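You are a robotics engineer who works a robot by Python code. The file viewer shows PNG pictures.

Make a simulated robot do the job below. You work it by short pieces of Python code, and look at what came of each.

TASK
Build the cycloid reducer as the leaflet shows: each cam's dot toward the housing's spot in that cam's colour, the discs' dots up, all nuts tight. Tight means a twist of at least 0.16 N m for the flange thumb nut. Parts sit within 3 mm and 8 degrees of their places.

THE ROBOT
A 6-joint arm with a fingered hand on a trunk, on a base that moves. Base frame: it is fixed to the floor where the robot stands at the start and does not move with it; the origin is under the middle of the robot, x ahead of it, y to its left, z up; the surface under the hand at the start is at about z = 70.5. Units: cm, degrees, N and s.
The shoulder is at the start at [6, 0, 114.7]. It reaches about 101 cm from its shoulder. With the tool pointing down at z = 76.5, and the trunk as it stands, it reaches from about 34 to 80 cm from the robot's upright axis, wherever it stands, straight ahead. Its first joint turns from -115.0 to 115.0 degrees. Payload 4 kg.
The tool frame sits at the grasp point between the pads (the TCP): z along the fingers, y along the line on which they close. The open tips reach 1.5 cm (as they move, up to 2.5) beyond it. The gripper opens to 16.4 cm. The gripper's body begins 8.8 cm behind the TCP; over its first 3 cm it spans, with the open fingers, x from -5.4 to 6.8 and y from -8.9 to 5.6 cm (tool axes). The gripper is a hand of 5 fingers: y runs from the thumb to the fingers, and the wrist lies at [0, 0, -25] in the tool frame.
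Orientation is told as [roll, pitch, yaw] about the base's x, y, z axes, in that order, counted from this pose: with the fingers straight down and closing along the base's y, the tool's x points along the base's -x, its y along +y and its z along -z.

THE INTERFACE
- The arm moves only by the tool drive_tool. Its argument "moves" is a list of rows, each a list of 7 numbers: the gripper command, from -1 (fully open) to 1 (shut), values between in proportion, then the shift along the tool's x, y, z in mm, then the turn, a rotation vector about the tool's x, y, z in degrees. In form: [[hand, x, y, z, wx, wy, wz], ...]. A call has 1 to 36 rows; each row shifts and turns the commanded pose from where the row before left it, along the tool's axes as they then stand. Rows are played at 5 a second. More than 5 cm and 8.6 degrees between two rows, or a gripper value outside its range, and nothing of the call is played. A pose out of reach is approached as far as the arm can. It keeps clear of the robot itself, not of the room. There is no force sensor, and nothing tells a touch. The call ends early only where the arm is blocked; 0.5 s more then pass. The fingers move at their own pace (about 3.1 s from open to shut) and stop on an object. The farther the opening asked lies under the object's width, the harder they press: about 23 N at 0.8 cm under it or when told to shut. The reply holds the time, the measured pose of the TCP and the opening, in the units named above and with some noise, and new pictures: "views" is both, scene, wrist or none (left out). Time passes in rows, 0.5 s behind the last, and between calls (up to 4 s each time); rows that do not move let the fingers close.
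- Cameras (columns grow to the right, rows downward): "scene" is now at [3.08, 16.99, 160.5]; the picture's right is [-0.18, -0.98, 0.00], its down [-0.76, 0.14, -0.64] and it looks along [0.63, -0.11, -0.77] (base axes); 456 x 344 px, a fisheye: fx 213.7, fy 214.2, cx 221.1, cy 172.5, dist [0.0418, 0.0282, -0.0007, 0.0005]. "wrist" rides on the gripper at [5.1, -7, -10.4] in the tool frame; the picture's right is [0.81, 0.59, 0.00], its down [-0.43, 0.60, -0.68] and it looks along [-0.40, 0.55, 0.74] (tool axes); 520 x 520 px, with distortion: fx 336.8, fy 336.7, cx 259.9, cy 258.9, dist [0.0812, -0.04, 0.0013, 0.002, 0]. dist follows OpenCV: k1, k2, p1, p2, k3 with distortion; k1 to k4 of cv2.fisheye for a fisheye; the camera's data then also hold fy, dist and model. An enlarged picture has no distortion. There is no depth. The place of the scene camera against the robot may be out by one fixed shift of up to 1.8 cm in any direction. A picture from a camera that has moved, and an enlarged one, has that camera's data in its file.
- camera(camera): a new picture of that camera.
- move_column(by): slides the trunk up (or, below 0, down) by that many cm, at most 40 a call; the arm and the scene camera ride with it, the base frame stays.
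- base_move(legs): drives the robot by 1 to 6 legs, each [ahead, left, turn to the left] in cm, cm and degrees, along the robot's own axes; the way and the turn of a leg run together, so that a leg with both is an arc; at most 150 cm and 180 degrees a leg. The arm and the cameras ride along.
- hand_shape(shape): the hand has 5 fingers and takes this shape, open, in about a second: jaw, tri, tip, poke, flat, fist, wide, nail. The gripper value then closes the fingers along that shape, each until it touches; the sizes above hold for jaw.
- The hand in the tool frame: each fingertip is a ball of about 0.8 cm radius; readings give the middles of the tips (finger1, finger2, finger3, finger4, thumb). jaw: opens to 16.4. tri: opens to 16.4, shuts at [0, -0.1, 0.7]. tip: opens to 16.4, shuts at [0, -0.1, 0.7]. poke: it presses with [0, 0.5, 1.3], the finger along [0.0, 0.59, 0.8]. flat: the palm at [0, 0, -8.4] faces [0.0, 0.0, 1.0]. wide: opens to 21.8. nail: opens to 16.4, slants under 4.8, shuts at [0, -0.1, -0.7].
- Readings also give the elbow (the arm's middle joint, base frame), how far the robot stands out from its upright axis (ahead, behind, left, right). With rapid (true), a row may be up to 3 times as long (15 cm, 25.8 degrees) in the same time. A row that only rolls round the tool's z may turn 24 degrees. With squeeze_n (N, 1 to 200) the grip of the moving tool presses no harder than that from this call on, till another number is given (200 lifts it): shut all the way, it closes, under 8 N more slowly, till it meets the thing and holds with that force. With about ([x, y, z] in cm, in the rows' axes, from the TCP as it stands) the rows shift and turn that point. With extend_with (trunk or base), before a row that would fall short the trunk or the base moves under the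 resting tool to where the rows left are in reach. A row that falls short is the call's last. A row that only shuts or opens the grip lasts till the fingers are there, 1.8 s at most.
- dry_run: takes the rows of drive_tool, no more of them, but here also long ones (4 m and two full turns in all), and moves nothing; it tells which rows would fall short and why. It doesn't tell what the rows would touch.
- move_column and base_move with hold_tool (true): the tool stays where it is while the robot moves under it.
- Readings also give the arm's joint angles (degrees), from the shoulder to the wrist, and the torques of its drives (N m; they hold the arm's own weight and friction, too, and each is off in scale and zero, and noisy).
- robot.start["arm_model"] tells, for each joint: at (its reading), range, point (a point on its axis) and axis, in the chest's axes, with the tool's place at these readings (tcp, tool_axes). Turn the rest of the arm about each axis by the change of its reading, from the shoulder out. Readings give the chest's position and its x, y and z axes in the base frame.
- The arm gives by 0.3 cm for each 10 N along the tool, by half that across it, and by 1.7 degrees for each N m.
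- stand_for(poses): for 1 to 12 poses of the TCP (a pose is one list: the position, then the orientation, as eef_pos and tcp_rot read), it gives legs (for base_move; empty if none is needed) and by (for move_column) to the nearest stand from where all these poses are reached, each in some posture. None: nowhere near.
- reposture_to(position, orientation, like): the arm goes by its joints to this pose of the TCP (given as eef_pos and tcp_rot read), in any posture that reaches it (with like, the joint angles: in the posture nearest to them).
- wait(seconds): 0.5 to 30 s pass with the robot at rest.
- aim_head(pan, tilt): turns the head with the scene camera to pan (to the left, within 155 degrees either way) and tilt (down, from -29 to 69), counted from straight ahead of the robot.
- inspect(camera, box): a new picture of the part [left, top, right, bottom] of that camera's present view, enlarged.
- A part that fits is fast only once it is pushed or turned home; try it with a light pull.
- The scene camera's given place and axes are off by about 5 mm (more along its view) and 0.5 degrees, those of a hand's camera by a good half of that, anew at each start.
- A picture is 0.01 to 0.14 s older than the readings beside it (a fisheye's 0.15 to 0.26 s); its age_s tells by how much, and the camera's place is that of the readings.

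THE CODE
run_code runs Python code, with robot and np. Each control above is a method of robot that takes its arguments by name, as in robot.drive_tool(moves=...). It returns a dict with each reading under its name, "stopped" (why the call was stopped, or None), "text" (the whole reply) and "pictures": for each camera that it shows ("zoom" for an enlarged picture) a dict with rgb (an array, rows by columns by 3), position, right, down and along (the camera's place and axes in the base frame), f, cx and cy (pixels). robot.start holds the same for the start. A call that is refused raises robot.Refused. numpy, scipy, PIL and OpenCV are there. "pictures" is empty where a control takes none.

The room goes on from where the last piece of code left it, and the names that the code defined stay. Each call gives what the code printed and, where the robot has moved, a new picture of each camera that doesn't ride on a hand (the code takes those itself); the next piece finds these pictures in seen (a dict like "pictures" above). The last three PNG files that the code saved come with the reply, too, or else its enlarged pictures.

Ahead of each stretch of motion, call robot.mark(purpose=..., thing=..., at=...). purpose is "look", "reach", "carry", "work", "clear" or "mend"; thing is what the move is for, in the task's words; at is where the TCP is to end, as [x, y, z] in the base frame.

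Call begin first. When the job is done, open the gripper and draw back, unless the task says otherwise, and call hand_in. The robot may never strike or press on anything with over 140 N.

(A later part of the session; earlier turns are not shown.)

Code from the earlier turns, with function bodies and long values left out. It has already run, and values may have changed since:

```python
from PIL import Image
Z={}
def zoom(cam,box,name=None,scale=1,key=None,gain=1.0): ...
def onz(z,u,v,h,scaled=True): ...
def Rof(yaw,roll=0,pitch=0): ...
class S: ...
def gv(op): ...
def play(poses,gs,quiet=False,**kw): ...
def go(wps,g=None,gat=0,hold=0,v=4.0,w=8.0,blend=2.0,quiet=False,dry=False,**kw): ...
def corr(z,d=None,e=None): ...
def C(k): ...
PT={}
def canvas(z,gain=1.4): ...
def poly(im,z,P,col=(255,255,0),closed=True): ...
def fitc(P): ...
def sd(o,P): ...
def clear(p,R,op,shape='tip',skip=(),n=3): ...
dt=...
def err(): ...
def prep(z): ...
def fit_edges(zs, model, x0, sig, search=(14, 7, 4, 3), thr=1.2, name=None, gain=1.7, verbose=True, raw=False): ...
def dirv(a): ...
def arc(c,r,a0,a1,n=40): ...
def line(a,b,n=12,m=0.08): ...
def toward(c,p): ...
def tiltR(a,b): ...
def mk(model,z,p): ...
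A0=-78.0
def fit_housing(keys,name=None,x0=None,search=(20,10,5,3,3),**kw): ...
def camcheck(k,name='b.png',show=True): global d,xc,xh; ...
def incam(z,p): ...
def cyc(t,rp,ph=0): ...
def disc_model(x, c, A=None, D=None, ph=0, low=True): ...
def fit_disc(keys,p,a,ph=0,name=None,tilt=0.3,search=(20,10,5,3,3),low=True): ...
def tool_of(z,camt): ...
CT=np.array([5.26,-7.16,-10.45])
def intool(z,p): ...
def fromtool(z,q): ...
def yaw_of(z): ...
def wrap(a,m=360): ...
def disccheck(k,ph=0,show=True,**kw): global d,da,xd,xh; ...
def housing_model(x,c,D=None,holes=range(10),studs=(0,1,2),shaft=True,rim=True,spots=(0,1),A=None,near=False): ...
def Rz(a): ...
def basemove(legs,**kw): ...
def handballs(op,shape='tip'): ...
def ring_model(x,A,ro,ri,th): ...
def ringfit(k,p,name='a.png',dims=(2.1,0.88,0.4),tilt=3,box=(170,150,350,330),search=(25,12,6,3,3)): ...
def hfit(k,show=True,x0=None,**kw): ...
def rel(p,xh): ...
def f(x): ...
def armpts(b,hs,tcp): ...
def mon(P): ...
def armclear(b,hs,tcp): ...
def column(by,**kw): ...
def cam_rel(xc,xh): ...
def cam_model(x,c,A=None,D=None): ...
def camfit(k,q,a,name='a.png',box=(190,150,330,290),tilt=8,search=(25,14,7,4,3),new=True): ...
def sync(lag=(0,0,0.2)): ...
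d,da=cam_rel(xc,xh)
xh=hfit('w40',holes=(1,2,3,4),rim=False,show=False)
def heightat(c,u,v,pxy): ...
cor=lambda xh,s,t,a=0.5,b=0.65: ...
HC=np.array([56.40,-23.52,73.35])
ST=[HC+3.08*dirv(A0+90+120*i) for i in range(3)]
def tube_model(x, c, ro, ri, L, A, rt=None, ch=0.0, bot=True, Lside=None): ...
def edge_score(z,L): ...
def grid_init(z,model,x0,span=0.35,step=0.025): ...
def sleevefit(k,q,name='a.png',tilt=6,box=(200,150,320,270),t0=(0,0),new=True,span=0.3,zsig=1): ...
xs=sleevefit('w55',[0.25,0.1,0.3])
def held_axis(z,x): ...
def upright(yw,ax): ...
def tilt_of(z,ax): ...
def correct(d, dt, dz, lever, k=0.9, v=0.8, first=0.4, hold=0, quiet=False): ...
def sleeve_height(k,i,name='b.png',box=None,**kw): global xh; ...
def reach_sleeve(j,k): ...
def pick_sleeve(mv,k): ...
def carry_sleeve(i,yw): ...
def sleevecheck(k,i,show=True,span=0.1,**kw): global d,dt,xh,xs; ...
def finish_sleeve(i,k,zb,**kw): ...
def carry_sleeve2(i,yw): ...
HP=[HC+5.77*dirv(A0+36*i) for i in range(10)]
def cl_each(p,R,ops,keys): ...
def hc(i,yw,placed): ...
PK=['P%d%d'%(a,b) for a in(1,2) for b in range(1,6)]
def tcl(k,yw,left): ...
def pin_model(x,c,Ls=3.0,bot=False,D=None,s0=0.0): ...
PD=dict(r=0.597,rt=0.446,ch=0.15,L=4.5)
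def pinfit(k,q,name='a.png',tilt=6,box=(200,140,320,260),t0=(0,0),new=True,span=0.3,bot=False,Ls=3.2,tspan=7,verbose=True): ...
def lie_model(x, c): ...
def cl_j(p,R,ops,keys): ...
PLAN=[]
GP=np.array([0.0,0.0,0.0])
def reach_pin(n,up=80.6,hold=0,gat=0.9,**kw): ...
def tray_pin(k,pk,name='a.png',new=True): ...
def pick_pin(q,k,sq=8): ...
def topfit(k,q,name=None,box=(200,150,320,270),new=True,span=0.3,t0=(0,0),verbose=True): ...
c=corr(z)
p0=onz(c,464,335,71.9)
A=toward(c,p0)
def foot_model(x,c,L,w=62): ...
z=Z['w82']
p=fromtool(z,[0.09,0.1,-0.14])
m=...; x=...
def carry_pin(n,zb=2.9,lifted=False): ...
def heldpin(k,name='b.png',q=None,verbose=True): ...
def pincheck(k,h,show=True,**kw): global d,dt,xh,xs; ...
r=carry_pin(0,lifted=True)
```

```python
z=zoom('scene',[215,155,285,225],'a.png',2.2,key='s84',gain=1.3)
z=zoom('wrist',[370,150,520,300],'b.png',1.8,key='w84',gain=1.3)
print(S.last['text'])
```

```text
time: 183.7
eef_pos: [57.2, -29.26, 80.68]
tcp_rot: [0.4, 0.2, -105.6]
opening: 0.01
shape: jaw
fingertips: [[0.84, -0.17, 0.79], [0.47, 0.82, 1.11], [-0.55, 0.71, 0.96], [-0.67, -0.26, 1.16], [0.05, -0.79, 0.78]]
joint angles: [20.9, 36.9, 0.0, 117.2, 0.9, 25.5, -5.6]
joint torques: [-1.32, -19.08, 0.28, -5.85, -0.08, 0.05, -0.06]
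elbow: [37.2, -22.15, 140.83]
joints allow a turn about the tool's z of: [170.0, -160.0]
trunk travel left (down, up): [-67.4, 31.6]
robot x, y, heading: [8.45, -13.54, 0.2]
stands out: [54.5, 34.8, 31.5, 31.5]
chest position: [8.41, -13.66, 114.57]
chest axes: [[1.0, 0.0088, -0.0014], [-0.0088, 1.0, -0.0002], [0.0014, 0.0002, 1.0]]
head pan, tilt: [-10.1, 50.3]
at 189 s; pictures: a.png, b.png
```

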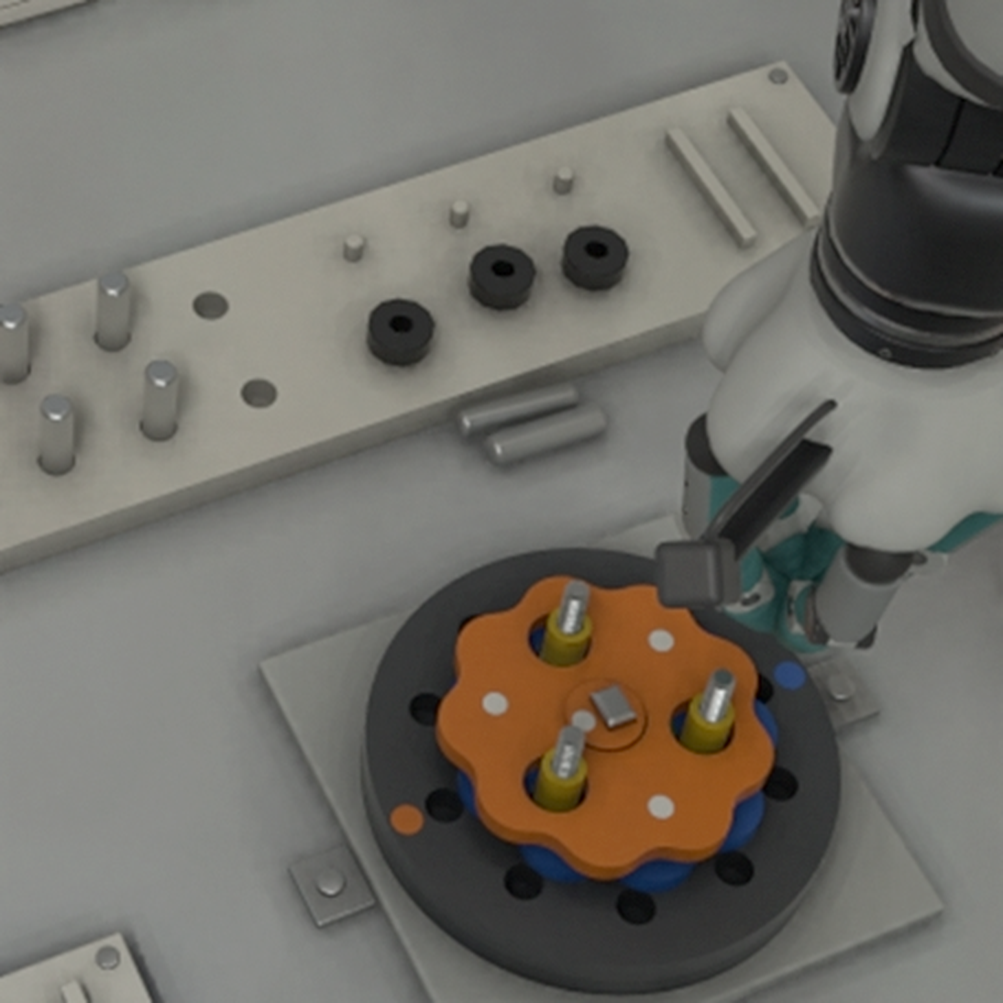

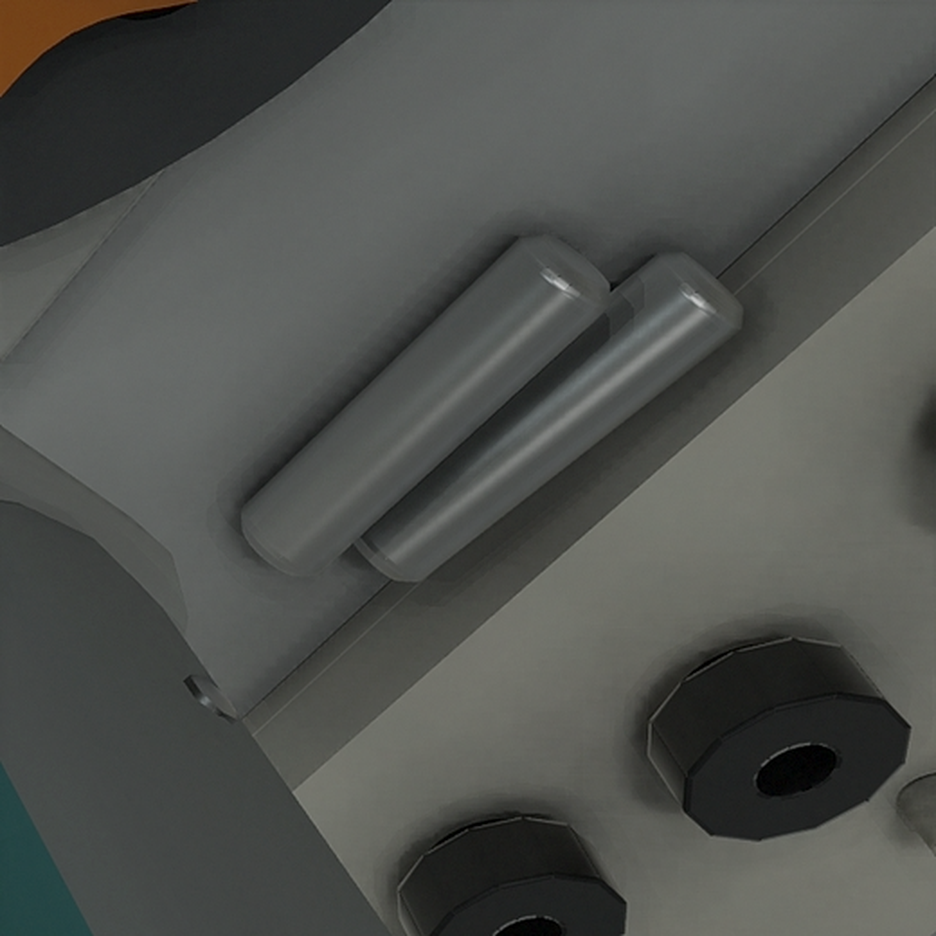

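```python
def replan(n0,prev,left,PKO):
    placed=[p[2] for p in PLAN[:n0]];left=list(left)
    for n,pk in zip(range(n0,10),PKO):
        h,yh=PLAN[n][2:];oth=[q for q in left if q!=pk]+['N0']
        ys=np.arange(min(prev,yh)-36,max(prev,yh)+37,3);c2=np.array([min(cl_j(PT[pk],Rof(y),(0.9,2.4),oth).values()) for y in ys])
        cost=-60*np.minimum(c2,0.8)+0.5*(np.maximum(np.abs(ys-prev),40)+np.maximum(np.abs(ys-yh),40))+0.1*np.abs(ys-yh);k=int(cost.argmin())
        PLAN[n]=(pk,int(ys[k]),h,yh);print(PLAN[n],round(c2[k],2));prev=yh
        if pk in left:left.remove(pk)
replan(0,-105,[k for k in PK if k not in('P15','P25')],['P24','P14','P23','P13','P22','P12','P21'])
r=reach_pin(0,gat=0,squeeze_n=200);print(r['fingertips'])
q=tray_pin('w85',PLAN[0][0])
if np.hypot(*q[:2])<0.5 and 1.8<q[2]<2.7:
    GP=np.array([0.05,0.08,0.0])
    pick_pin(q,'w86',sq=20)
    print(topfit('w86',[0.07,0.12,-0.1],name='c.png'))
```

```text
('P24', -126, 0, -105) 0.52
('P14', -132, 1, -108) 0.82
('P23', -126, 2, -78) 0.49
('P13', -60, 3, -6) 0.76
('P22', 18, 5, 21) 0.51
('P12', 12, 4, 24) 0.79
('P21', -48, 9, -102) 0.8
t 191.1 pos [77.12, -11.04, 77.55] rot [0.1, 0.2, -126.3] open 2.35 err [ 0.26 -0.42  0.15] [ 0.1 -0.2 -0.3] stopped None
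   j [-1.7, 58.5, 0.0, 78.5, 0.1, 42.6, 38.6] tq [-1.78, -24.98, 0.31, -8.37, 0.01, 0.01, -0.08]
[[1.87, -0.6, 0.58], [1.25, 1.61, 0.75], [-1.19, 1.56, 0.63], [-1.81, -0.69, 0.73], [0.0, -1.97, 0.7]]
fit [ 76.936 -10.82   75.257   0.001   0.005] n 89 of 192 inl 82 med 0.12
pin in tool [ 0.042 -0.254  2.343]
t 194.3 pos [76.79, -10.82, 75.25] rot [0.1, 0.1, -126.3] open 0.67 err [ 0.18 -0.37  0.29] [ 0.  -0.1 -0.3] stopped None
   j [-2.1, 61.0, 0.0, 77.9, 0.0, 40.8, 39.0] tq [-2.14, -26.49, 0.04, -8.58, 0.21, -0.04, -0.09]
[[1.16, -0.38, 0.65], [0.78, 0.93, 0.57], [-0.54, 0.79, 0.71], [-0.9, -0.24, 0.67], [-0.03, -1.11, 0.51]]
fit [ 76.941 -10.735  75.361  -0.121  -0.004] n 40 of 80 inl 38 med 0.12
[ 0.122  0.049 -0.186]
at 194 s; pictures: scene, a.png, c.png
```

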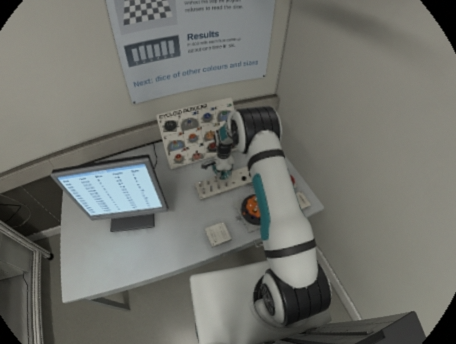

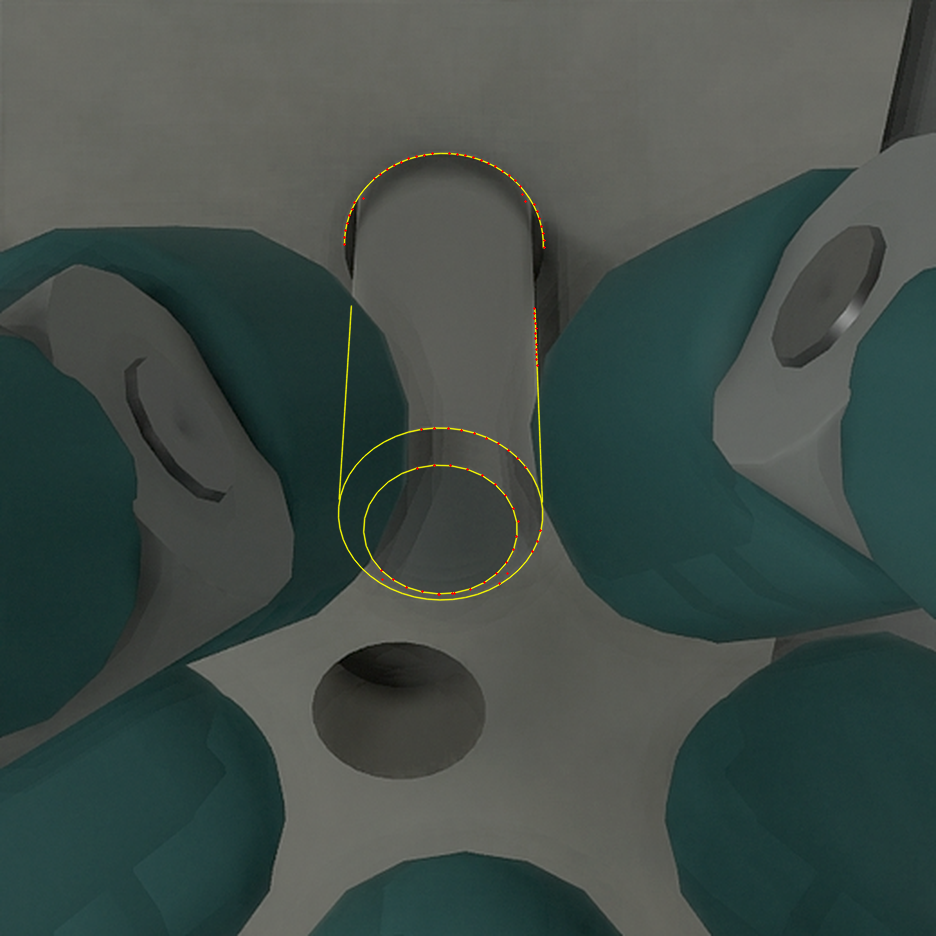

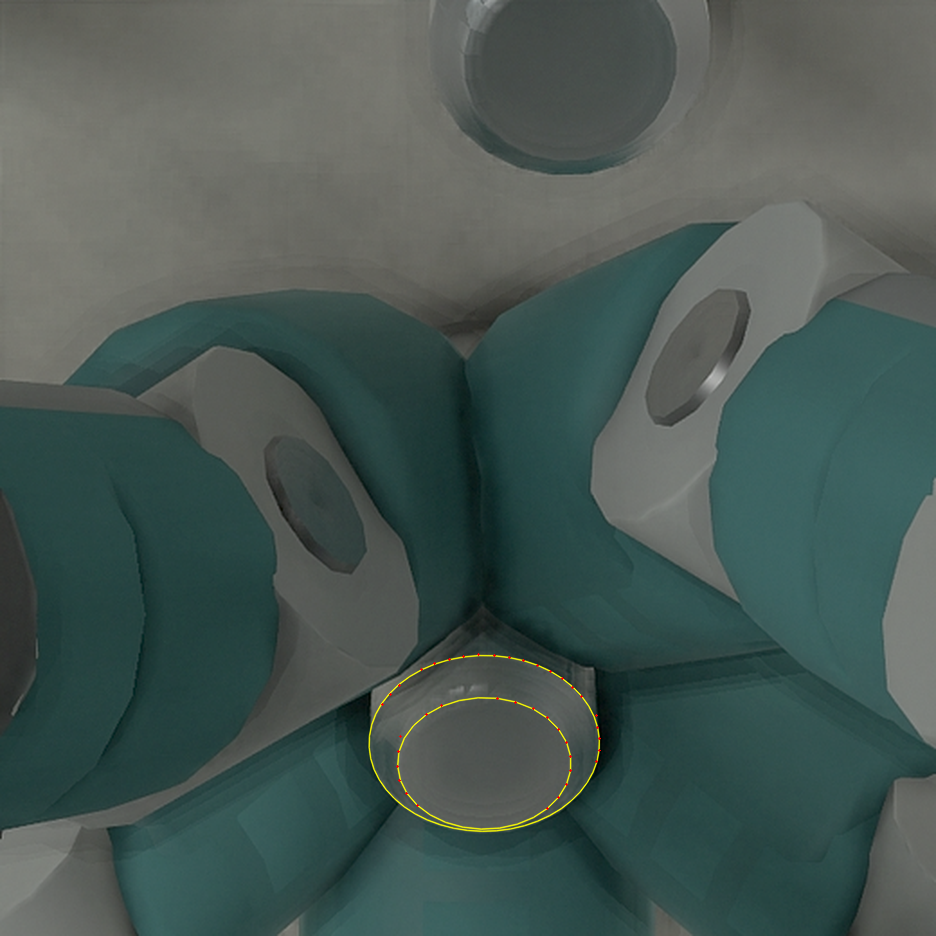

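```python
robot.mark(purpose='carry',thing='ring pin',at=[HP[0][0],HP[0][1],77.5])
S.held=np.array([0.1,0.08,-0.15]);S.ax=np.array([0,0,1.])
r=go([(S.p+[0,0,2.2],None,0.7)]);print(r['fingertips'])
x=heldpin('w87',name='a.png')
```

```text
t 195.7 pos [76.88, -10.62, 77.47] rot [0.1, 0.1, -126.3] open 0.67 err [ 0.27 -0.17  0.31] [ 0.  -0.1 -0.3] stopped None
   j [-2.1, 58.5, 0.0, 78.9, 0.1, 42.3, 38.9] tq [-1.02, -25.33, 0.09, -8.85, 0.04, 0.08, -0.11]
[[1.16, -0.38, 0.65], [0.78, 0.93, 0.57], [-0.54, 0.79, 0.71], [-0.88, -0.34, 0.7], [-0.03, -1.11, 0.51]]
fit [ 77.164 -10.702  77.578  -0.576  -0.778] n 71 of 120 inl 71 med 0.1
held [ 0.088  0.078 -0.133] [0.001 0.017 1.   ]
at 196 s; pictures: scene, a.png
```

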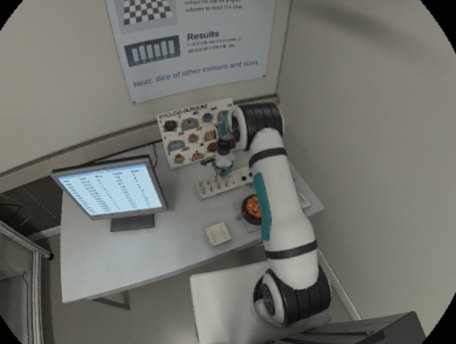

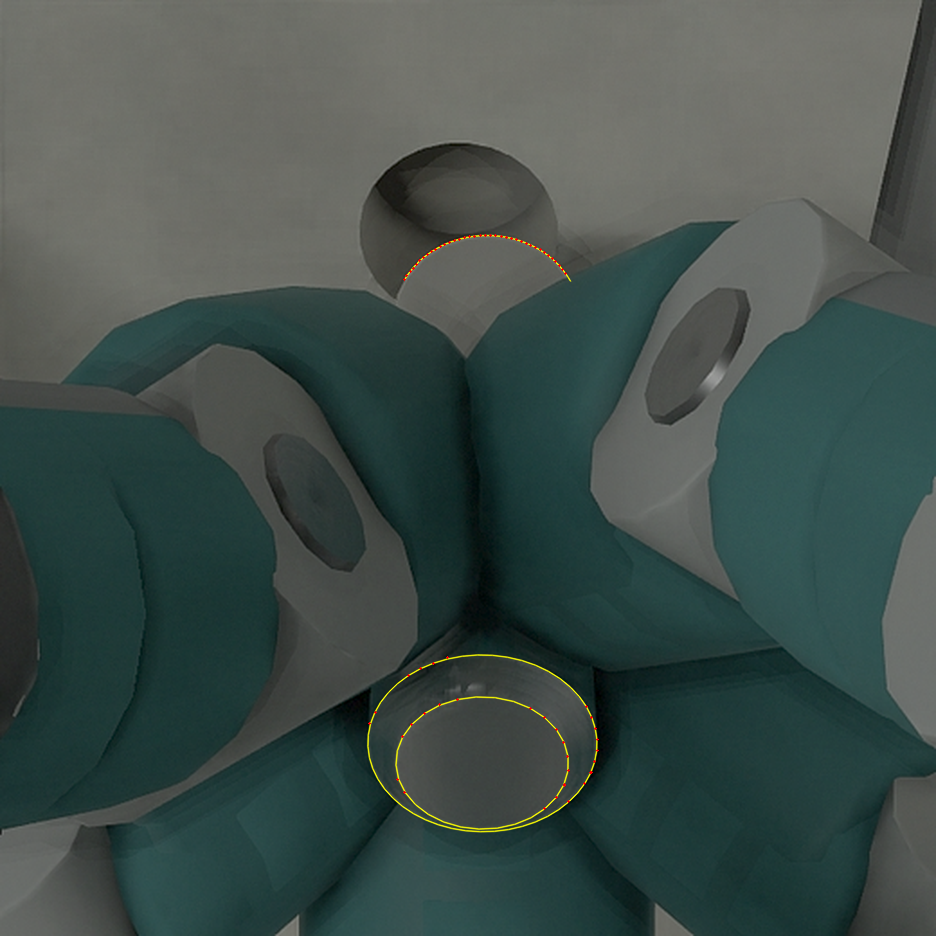

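```python
r=go([(S.p+[0,0,1.0],None,1.2),(np.array([73.3,-15.6,80.0]),Rof(-120),1.5)],blend=0.8);print(r['fingertips'])
x=heldpin('w88',name='a.png')
```

```text
t 197.1 pos [73.62, -15.87, 80.26] rot [0.3, 0.2, -120.6] open 0.68 err [ 0.32 -0.27  0.26] [ 0.  -0.4 -0.6] stopped None
   j [2.7, 51.1, 0.0, 88.7, 0.1, 39.7, 28.3] tq [-1.1, -23.79, 0.17, -8.27, 0.01, 0.13, -0.11]
[[1.16, -0.38, 0.65], [0.78, 0.93, 0.57], [-0.56, 0.79, 0.72], [-0.88, -0.34, 0.7], [-0.03, -1.11, 0.51]]
fit [ 73.722 -15.814  80.427  -0.579  -0.874] n 64 of 120 inl 64 med 0.12
held [ 0.091  0.075 -0.138] [-0.002  0.017  1.   ]
at 197 s; pictures: scene, a.png
```

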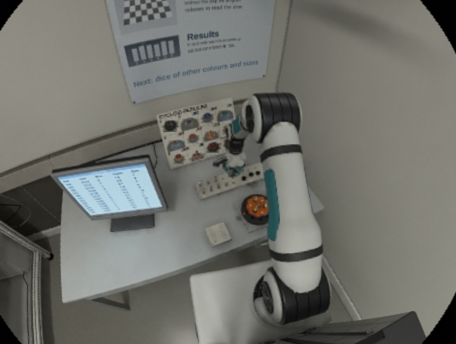

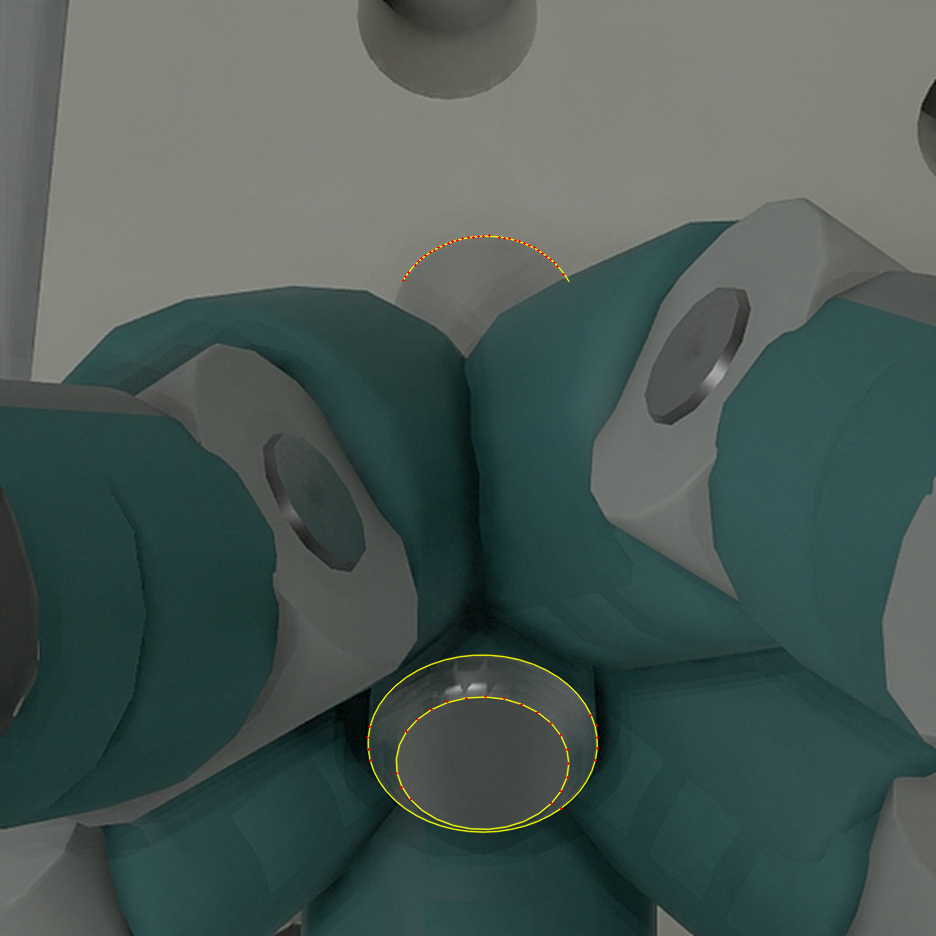

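```python
r=go([(np.array([65.5,-22.6,81.4]),Rof(-112),1.6)],blend=0.8);print(r['fingertips'])
x=heldpin('w89',name='a.png')
```

```text
t 199.2 pos [65.61, -22.78, 81.46] rot [0.1, 0.2, -112.4] open 0.68 err [ 0.11 -0.18  0.06] [ 0.1 -0.2 -0.4] stopped None
   j [10.8, 42.0, 0.0, 104.7, 0.4, 33.2, 11.7] tq [-1.81, -20.65, 0.23, -7.66, -0.07, 0.16, -0.04]
[[1.16, -0.38, 0.65], [0.78, 0.93, 0.57], [-0.64, 0.87, 0.61], [-0.88, -0.34, 0.7], [-0.03, -1.11, 0.51]]
fit [ 65.889 -22.899  81.422  -1.542  -1.218] n 64 of 120 inl 52 med 0.29
held [0.08  0.113 0.089] [-0.016  0.032  0.999]
at 199 s; pictures: scene, a.png
```

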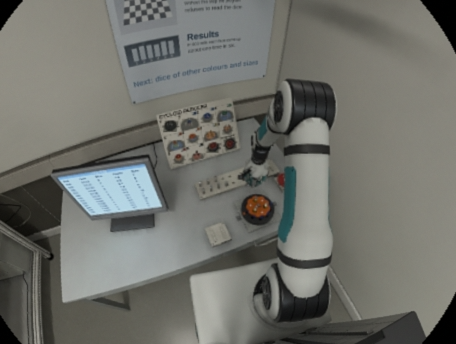

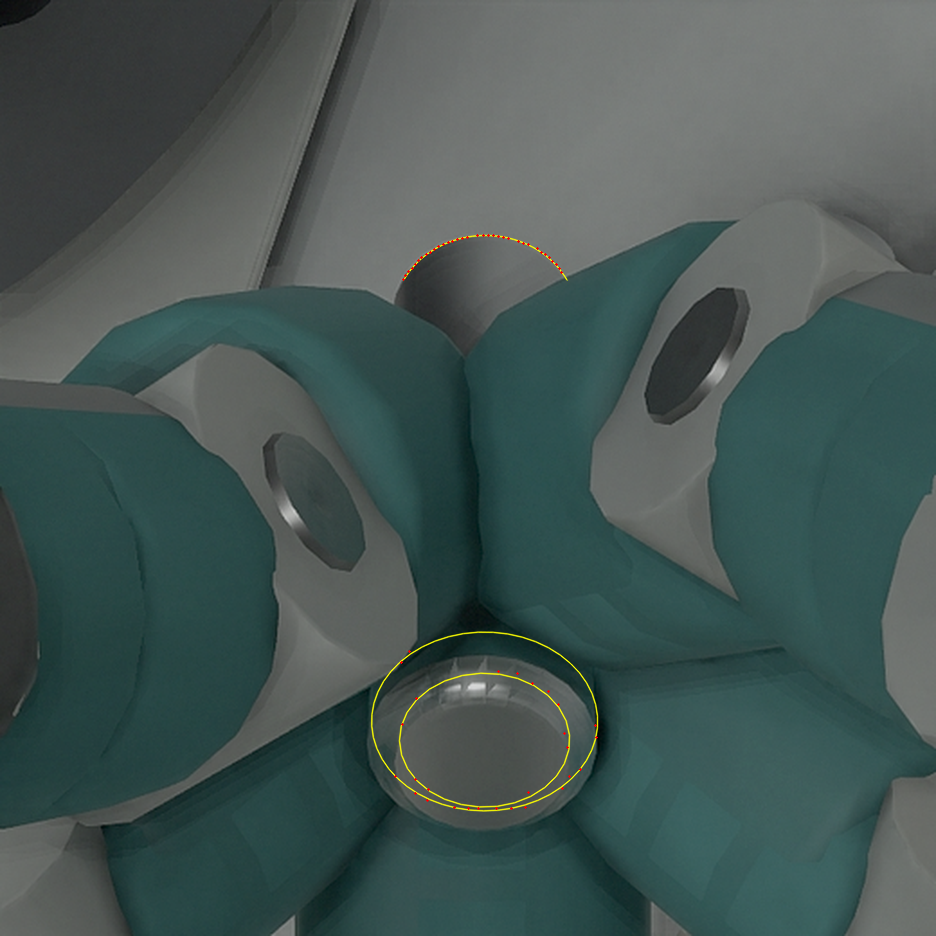

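```python
def heldpin(k,name='b.png',q=None,verbose=True,new=True,dzs=0.3,tsp=4):
    z=zoom('wrist',[200,150,320,270],None,1.8,key=k) if new else Z[k];q=S.held if q is None else q
    z=prep(z);zt=dict(z);zt['teal']=np.zeros_like(z['teal']);zt['top']=True
    t0=tilt_of(z,S.ax);c=corr(z)
    def mt(x,c):
        L=pin_model(x,c)[:2];return L
    mf=lambda x,c:foot_model(x,c,PD['L'])
    best=(-1,None)
    for dz in np.arange(-dzs,dzs+.01,0.015):
        y=np.r_[fromtool(z,[q[0],q[1],q[2]+dz]),t0];s=edge_score(zt,mt(y,c)[:1])*(1-0.5*abs(dz))
        if s>best[0]:best=(s,y)
    x=best[1];best=(-1,None)
    for a in np.arange(-tsp,tsp+.1,0.33):
        for b in np.arange(-tsp,tsp+.1,0.33):
            y=x.copy();y[3:]+=[a,b];s=edge_score(z,mf(y,c))
            if s>best[0]:best=(s,y)
    x=fit_edges([zt,z],lambda x,c:mt(x,c)[:1] if c.get('top') else mf(x,c),best[1],[.01,.01,1,4,4],search=(4,3,3),thr=0.6,name=None,gain=1.5,verbose=verbose)
    if name:
        im=canvas(c,1.5)
        for P in mt(x,c)+mf(x,c):poly(im,c,P,(255,255,0),False)
        Image.fromarray(im[100:900,250:700]).save(name)
    S.held,S.ax=held_axis(z,x)
    if verbose:print('held',S.held,S.ax)
    return x
S.held=np.array([0.09,0.08,-0.135]);S.ax=np.array([0,0.017,1.]);S.ax/=np.linalg.norm(S.ax)
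x=heldpin('w89',new=False,name='c.png')
h,yw=PLAN[0][2:];P=HP[h]+0.05*dirv(A0+36*h);Rn=upright(yw,S.ax);tg=P+[0,0,2.9]-Rn@(S.held+PD['L']*S.ax);e0=np.array([0.0,-0.2,0.15])
r=go([(np.r_[tg[:2],81.8]-e0*[1,1,0],Rn,1.6),(tg-e0,None,1.0)],blend=0.8);print(r['fingertips'])
pincheck('w90',0,holes=(7,8,9),studs=(0,2),rim=False,spots=())
```

```text
fit [ 65.861 -22.88   81.642  -0.367  -0.731] n 82 of 90 inl 77 med 0.13
held [ 0.085  0.079 -0.131] [-0.     0.016  1.   ]
t 201.4 pos [57.64, -29.14, 80.7] rot [-0.9, 0.2, -105.5] open 0.67 err [ 0.13 -0.07  0.13] [ 0.2 -0.1 -0.5] stopped None
   j [20.5, 37.6, 0.0, 115.6, 0.5, 27.6, -4.8] tq [-1.54, -19.58, 0.27, -6.24, -0.06, -0.05, -0.03]
[[1.16, -0.38, 0.65], [0.78, 0.93, 0.57], [-0.64, 0.87, 0.61], [-0.88, -0.34, 0.7], [-0.03, -1.11, 0.51]]
fit [ 56.415 -23.518  73.357 -77.93    0.105  -0.056] n 131 of 320 inl 111 med 0.12
fit [ 57.745 -29.269  80.879   0.125  -0.093] n 80 of 90 inl 74 med 0.17
held [ 0.081  0.067 -0.113] [0.001 0.018 1.   ]
foot off hole [ 0.134 -0.093  2.931] radial 0.119 tilt [ 0.02 -0.04]
at 201 s; pictures: scene, c.png, a.png, b.png
```

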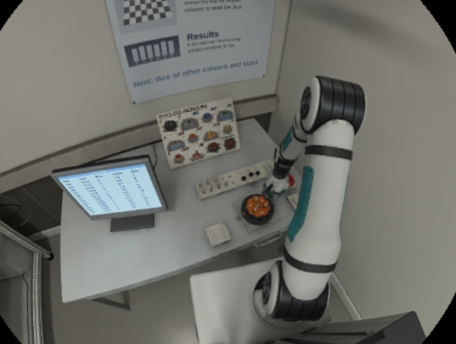

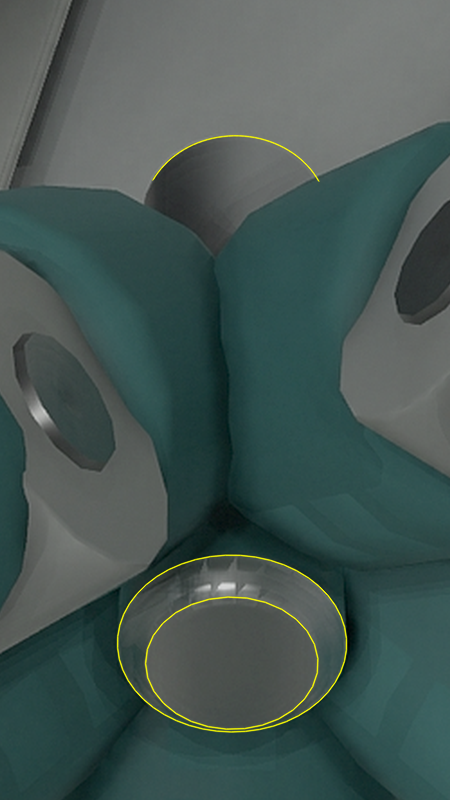

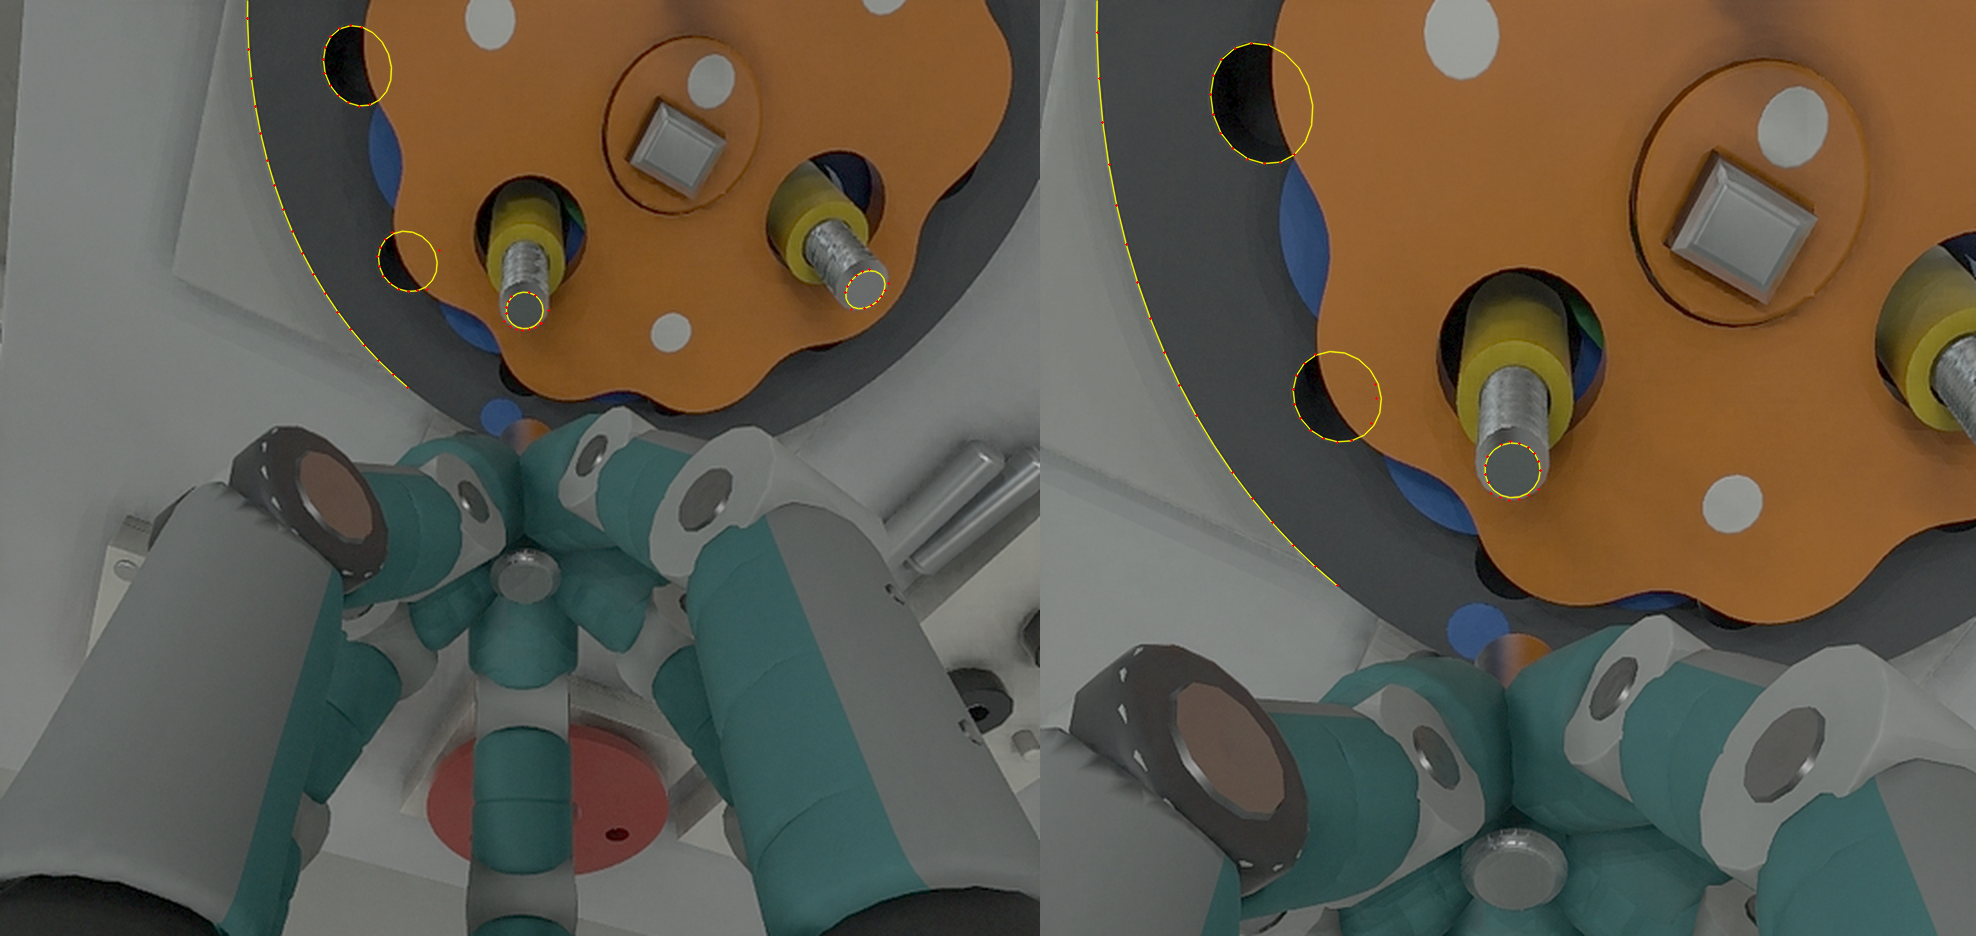

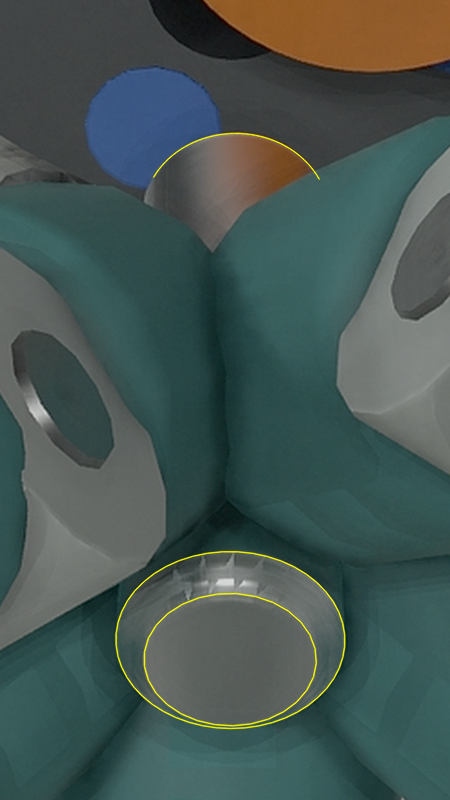

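```python
def pin_down(h,zb,k=0.9,bias=0.03,first=0.2,v=0.7,tilt=True):
    dd=d-bias*dirv(A0+36*h)
    return correct(dd,dt*(1 if tilt else 0),zb-d[2],S.held+PD['L']*S.ax,k=k,v=v,first=first)
pin_down(0,0.35)
pincheck('w91',0,holes=(8,9),studs=(0,2),rim=False,spots=())
```

```text
t 202.6 pos [57.4, -29.09, 77.96] rot [-0.8, 0.2, -105.5] open 0.67 err [ 0.   -0.07 -0.03] [ 0.2 -0.2 -0.5] stopped None
   j [20.5, 41.2, 0.0, 114.9, 0.5, 24.7, -4.9] tq [-1.49, -20.19, 0.23, -5.8, 0.02, -0.03, -0.04]
fit [ 56.567 -23.459  73.38  -77.88    0.091  -0.066] n 134 of 280 inl 118 med 0.13
fit [ 57.692 -29.166  78.252   0.842  -0.002] n 71 of 90 inl 55 med 0.31
held [ 0.082  0.066 -0.108] [0.013 0.013 1.   ]
foot off hole [-0.086  0.003  0.281] radial -0.02 tilt [0.75 0.06]
at 203 s; pictures: scene, a.png, b.png
```

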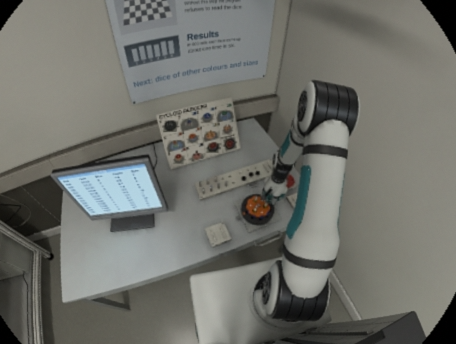

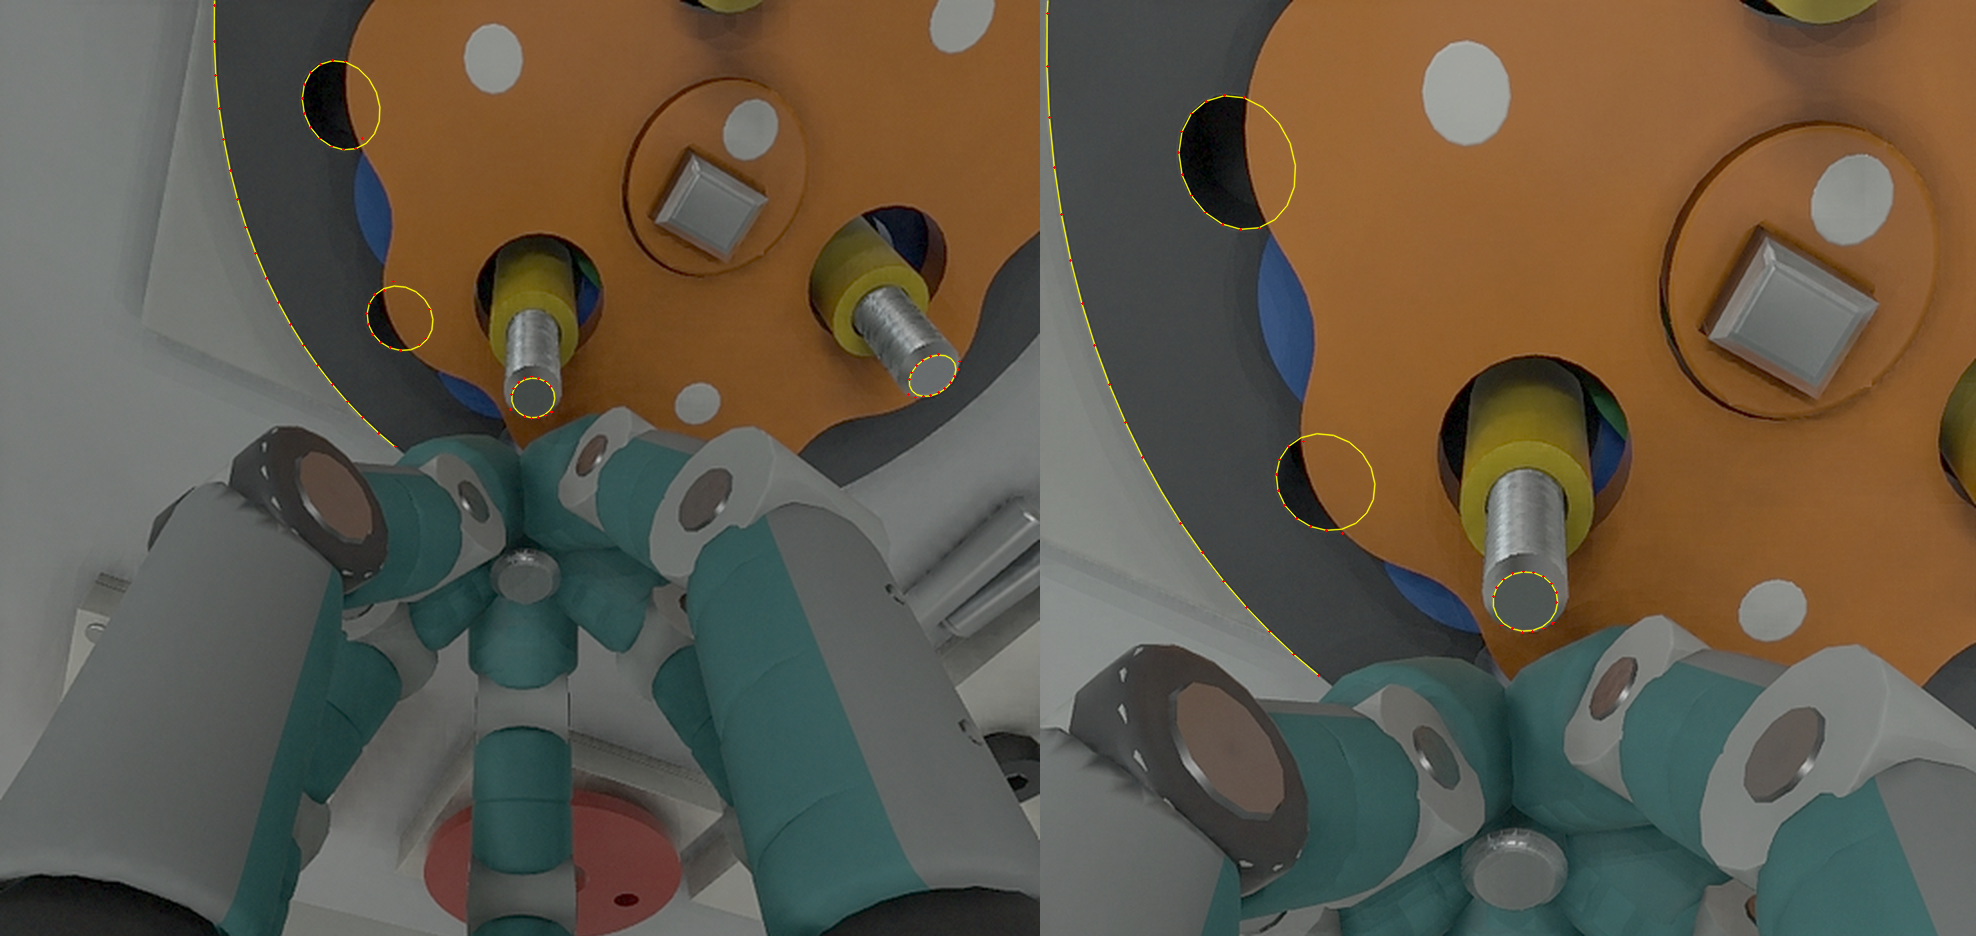

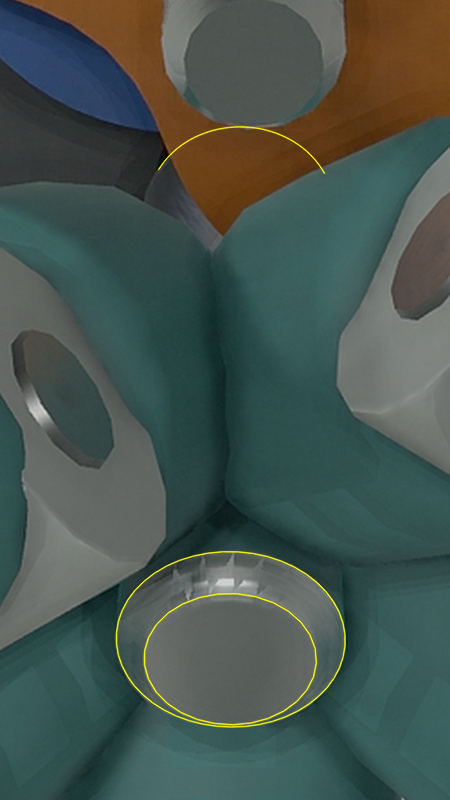

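```python
def pincheck2(k,h,ax,show=False,**kw):
    # foot hidden: the top only, with the axis as it was at the hover
    global xh,xs,d,dt
    xh=hfit(k,show=show,**kw);z=zoom('wrist',[200,150,320,270],None,1.8,key=k+'_s');z=prep(z);zt=dict(z);zt['teal']=np.zeros_like(z['teal'])
    t0=tilt_of(z,ax);c=corr(z);m=lambda x,c:pin_model(x,c)[:1];q=S.held;best=(-1,None)
    for dz in np.arange(-0.6,0.31,0.015):
        y=np.r_[fromtool(z,[q[0],q[1],q[2]+dz]),t0];s=edge_score(zt,m(y,c))*(1-0.4*abs(dz))
        if s>best[0]:best=(s,y)
    xs=fit_edges(zt,m,best[1],[.02,.02,.03,.01,.01],search=(4,3,3),thr=0.6,verbose=False)
    new=intool(z,xs[:3]);print('top moved in grip',(new-S.held).round(3));S.ax=ax
    d=rel(xs[:3]+tiltR(xs[3],xs[4])@[0,0,-PD['L']],xh)-5.77*dirv(xh[3]+36*h);dt=xs[3:]-xh[4:]
    print('foot off hole',d.round(3),'radial',(d@dirv(A0+36*h)).round(3),'tilt',dt.round(2));return new-S.held
AX=np.array([0.001,0.018,1.]);AX/=np.linalg.norm(AX)
pincheck2('w91',0,AX,holes=(8,9),studs=(0,2),rim=False,spots=())
pin_down(0,-0.42,bias=0,first=0.2,v=0.35,tilt=False)
mv=pincheck2('w92',0,AX,holes=(8,9),studs=(0,2),rim=False,spots=())
if np.linalg.norm(mv)<0.2 and d[2]<-0.2:
    robot.mark(purpose='clear',thing='ring pin',at=[S.p[0],S.p[1],80.6])
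    r=play([(S.p+[0,0,0.02],S.R.copy())]*2,[gv(2.0)]*2,squeeze_n=200);print(r['fingertips'])
    zoom('wrist',[200,150,320,270],'a.png',1.8,key='w93',gain=1.5)
```

```text
fit [ 56.567 -23.455  73.388 -77.848   0.087  -0.104] n 131 of 280 inl 117 med 0.13
top moved in grip [ 0.001 -0.002 -0.005]
foot off hole [-0.083 -0.06   0.276] radial 0.041 tilt [0.02 0.03]
t 203.5 pos [57.5, -29.15, 77.44] rot [-0.8, 0.2, -105.5] open 0.67 err [ 0.03 -0.19  0.15] [ 0.2 -0.2 -0.5] stopped None
   j [20.5, 42.2, 0.0, 114.5, 0.5, 24.1, -4.8] tq [-1.07, -19.37, 0.36, -5.81, 0.07, 0.05, -0.12]
fit [ 56.537 -23.503  73.462 -77.74    0.185  -1.017] n 114 of 280 inl 101 med 0.18
top moved in grip [ 0.001 -0.006 -0.008]
foot off hole [-0.019 -0.03  -0.423] radial 0.026 tilt [-0.22  0.87]
t 205.2 pos [57.61, -29.17, 77.41] rot [-0.8, 0.2, -105.5] open 2.15 err [ 0.14 -0.21  0.1 ] [ 0.2 -0.2 -0.5] stopped None
   j [20.4, 42.4, 0.0, 114.3, 0.5, 24.1, -4.8] tq [-1.73, -20.05, 0.12, -5.53, 0.03, 0.02, -0.03]
[[1.64, -0.57, 0.6], [1.04, 1.51, 0.64], [-1.14, 1.43, 0.61], [-1.86, -0.65, 0.62], [0.0, -1.82, 0.63]]
at 205 s; pictures: scene, a.png
```

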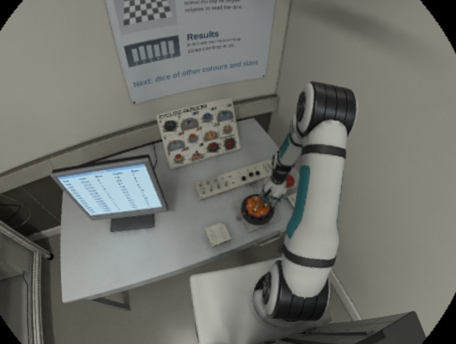

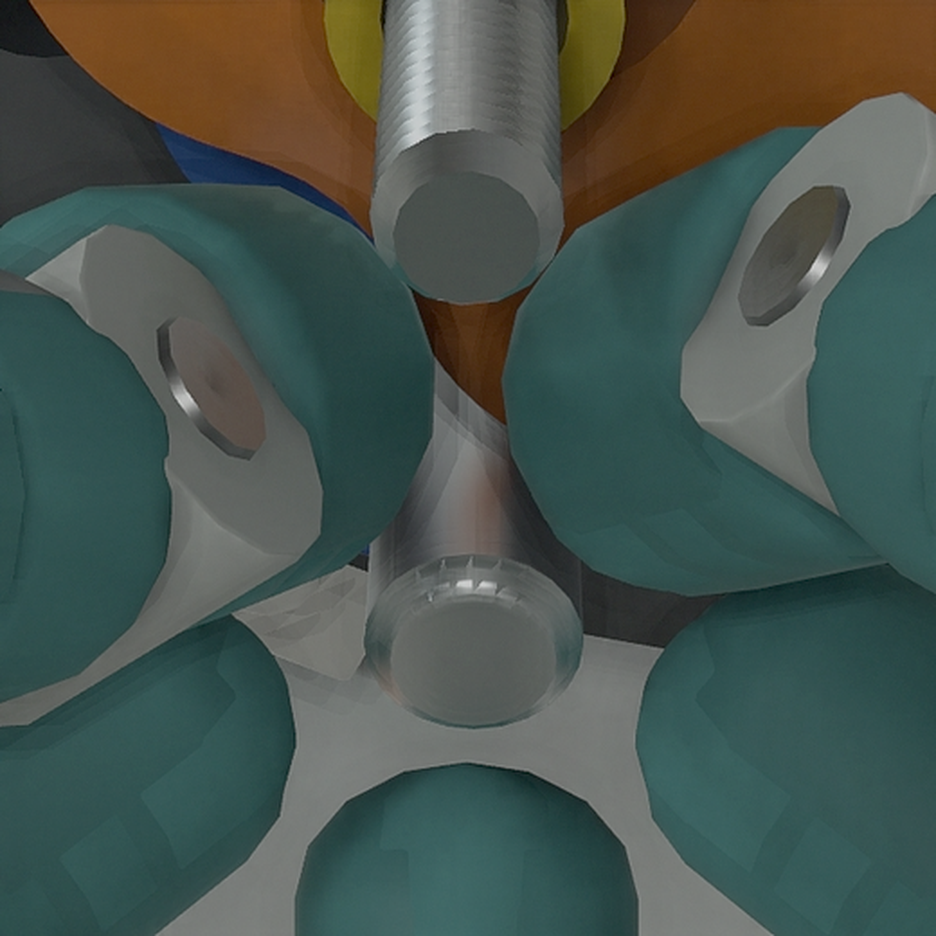

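```python
def fit_housing(keys,name=None,x0=None,search=(20,10,5,3,3),ts=0.15,**kw):
    A=toward(C(keys[0]),HC)
    return fit_edges([Z[k] for k in keys],lambda x,c:housing_model(x,c,A=A,**kw),list(HC)+[A0,0,0] if x0 is None else x0,[1,1,1,3,ts,ts],search=search,name=name)
def pin_height(k,h,name='b.png',show=False,**kw):
    global xh
    xh=hfit(k,show=show,**kw);c0=xh[:3]+tiltR(*xh[4:])@(5.77*dirv(xh[3]+36*h))
    z=prep(zoom('wrist',[200,150,320,270],None,1.8,key=k+'_s'));zt=dict(z);zt['teal']=np.zeros_like(z['teal']);c=corr(z)
    m=lambda x,c:pin_model(np.r_[x,0,0],c)[:1]
    best=(-1,None)
    for hh in np.arange(3.0,4.6,0.02):
        for s in(-0.08,-0.04,0,0.04,0.08):
            y=c0+[0,0,hh]+s*np.array(c['right']);sc=edge_score(zt,m(y,c))
            if sc>best[0]:best=(sc,y)
    x=fit_edges(zt,m,best[1],[.03,.03,1],search=(4,3,3),thr=0.6,verbose=False)
    if name:
        im=canvas(c,1.5)
        for P in pin_model(np.r_[x,0,0],c)[:2]:poly(im,c,P,(255,255,0),False)
        Image.fromarray(im[100:900,150:800]).save(name)
    print('pin top',(x-c0).round(3));return (x-c0)[2]
pin_height('w93',0,show=True,holes=(8,9),studs=(0,2),rim=False,spots=())
z=zoom('wrist',[140,10,230,100],'c.png',1.8,key='w93d',gain=2.5);c=corr(z)
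im=canvas(c,3.0);c0=xh[:3]+5.77*dirv(xh[3]+36*8)
for dd,col in((0,(255,255,0)),(1.2,(255,0,0))):poly(im,c,arc(c0-[0,0,dd],0.628,0,360,40),col,False)
Image.fromarray(im).save('c.png')
```

```text
fit [ 56.463 -23.527  73.228 -77.953   0.012   0.005] n 113 of 280 inl 103 med 0.1
pin top [ 0.021 -0.017  3.336]
at 205 s; pictures: a.png, b.png, c.png
```

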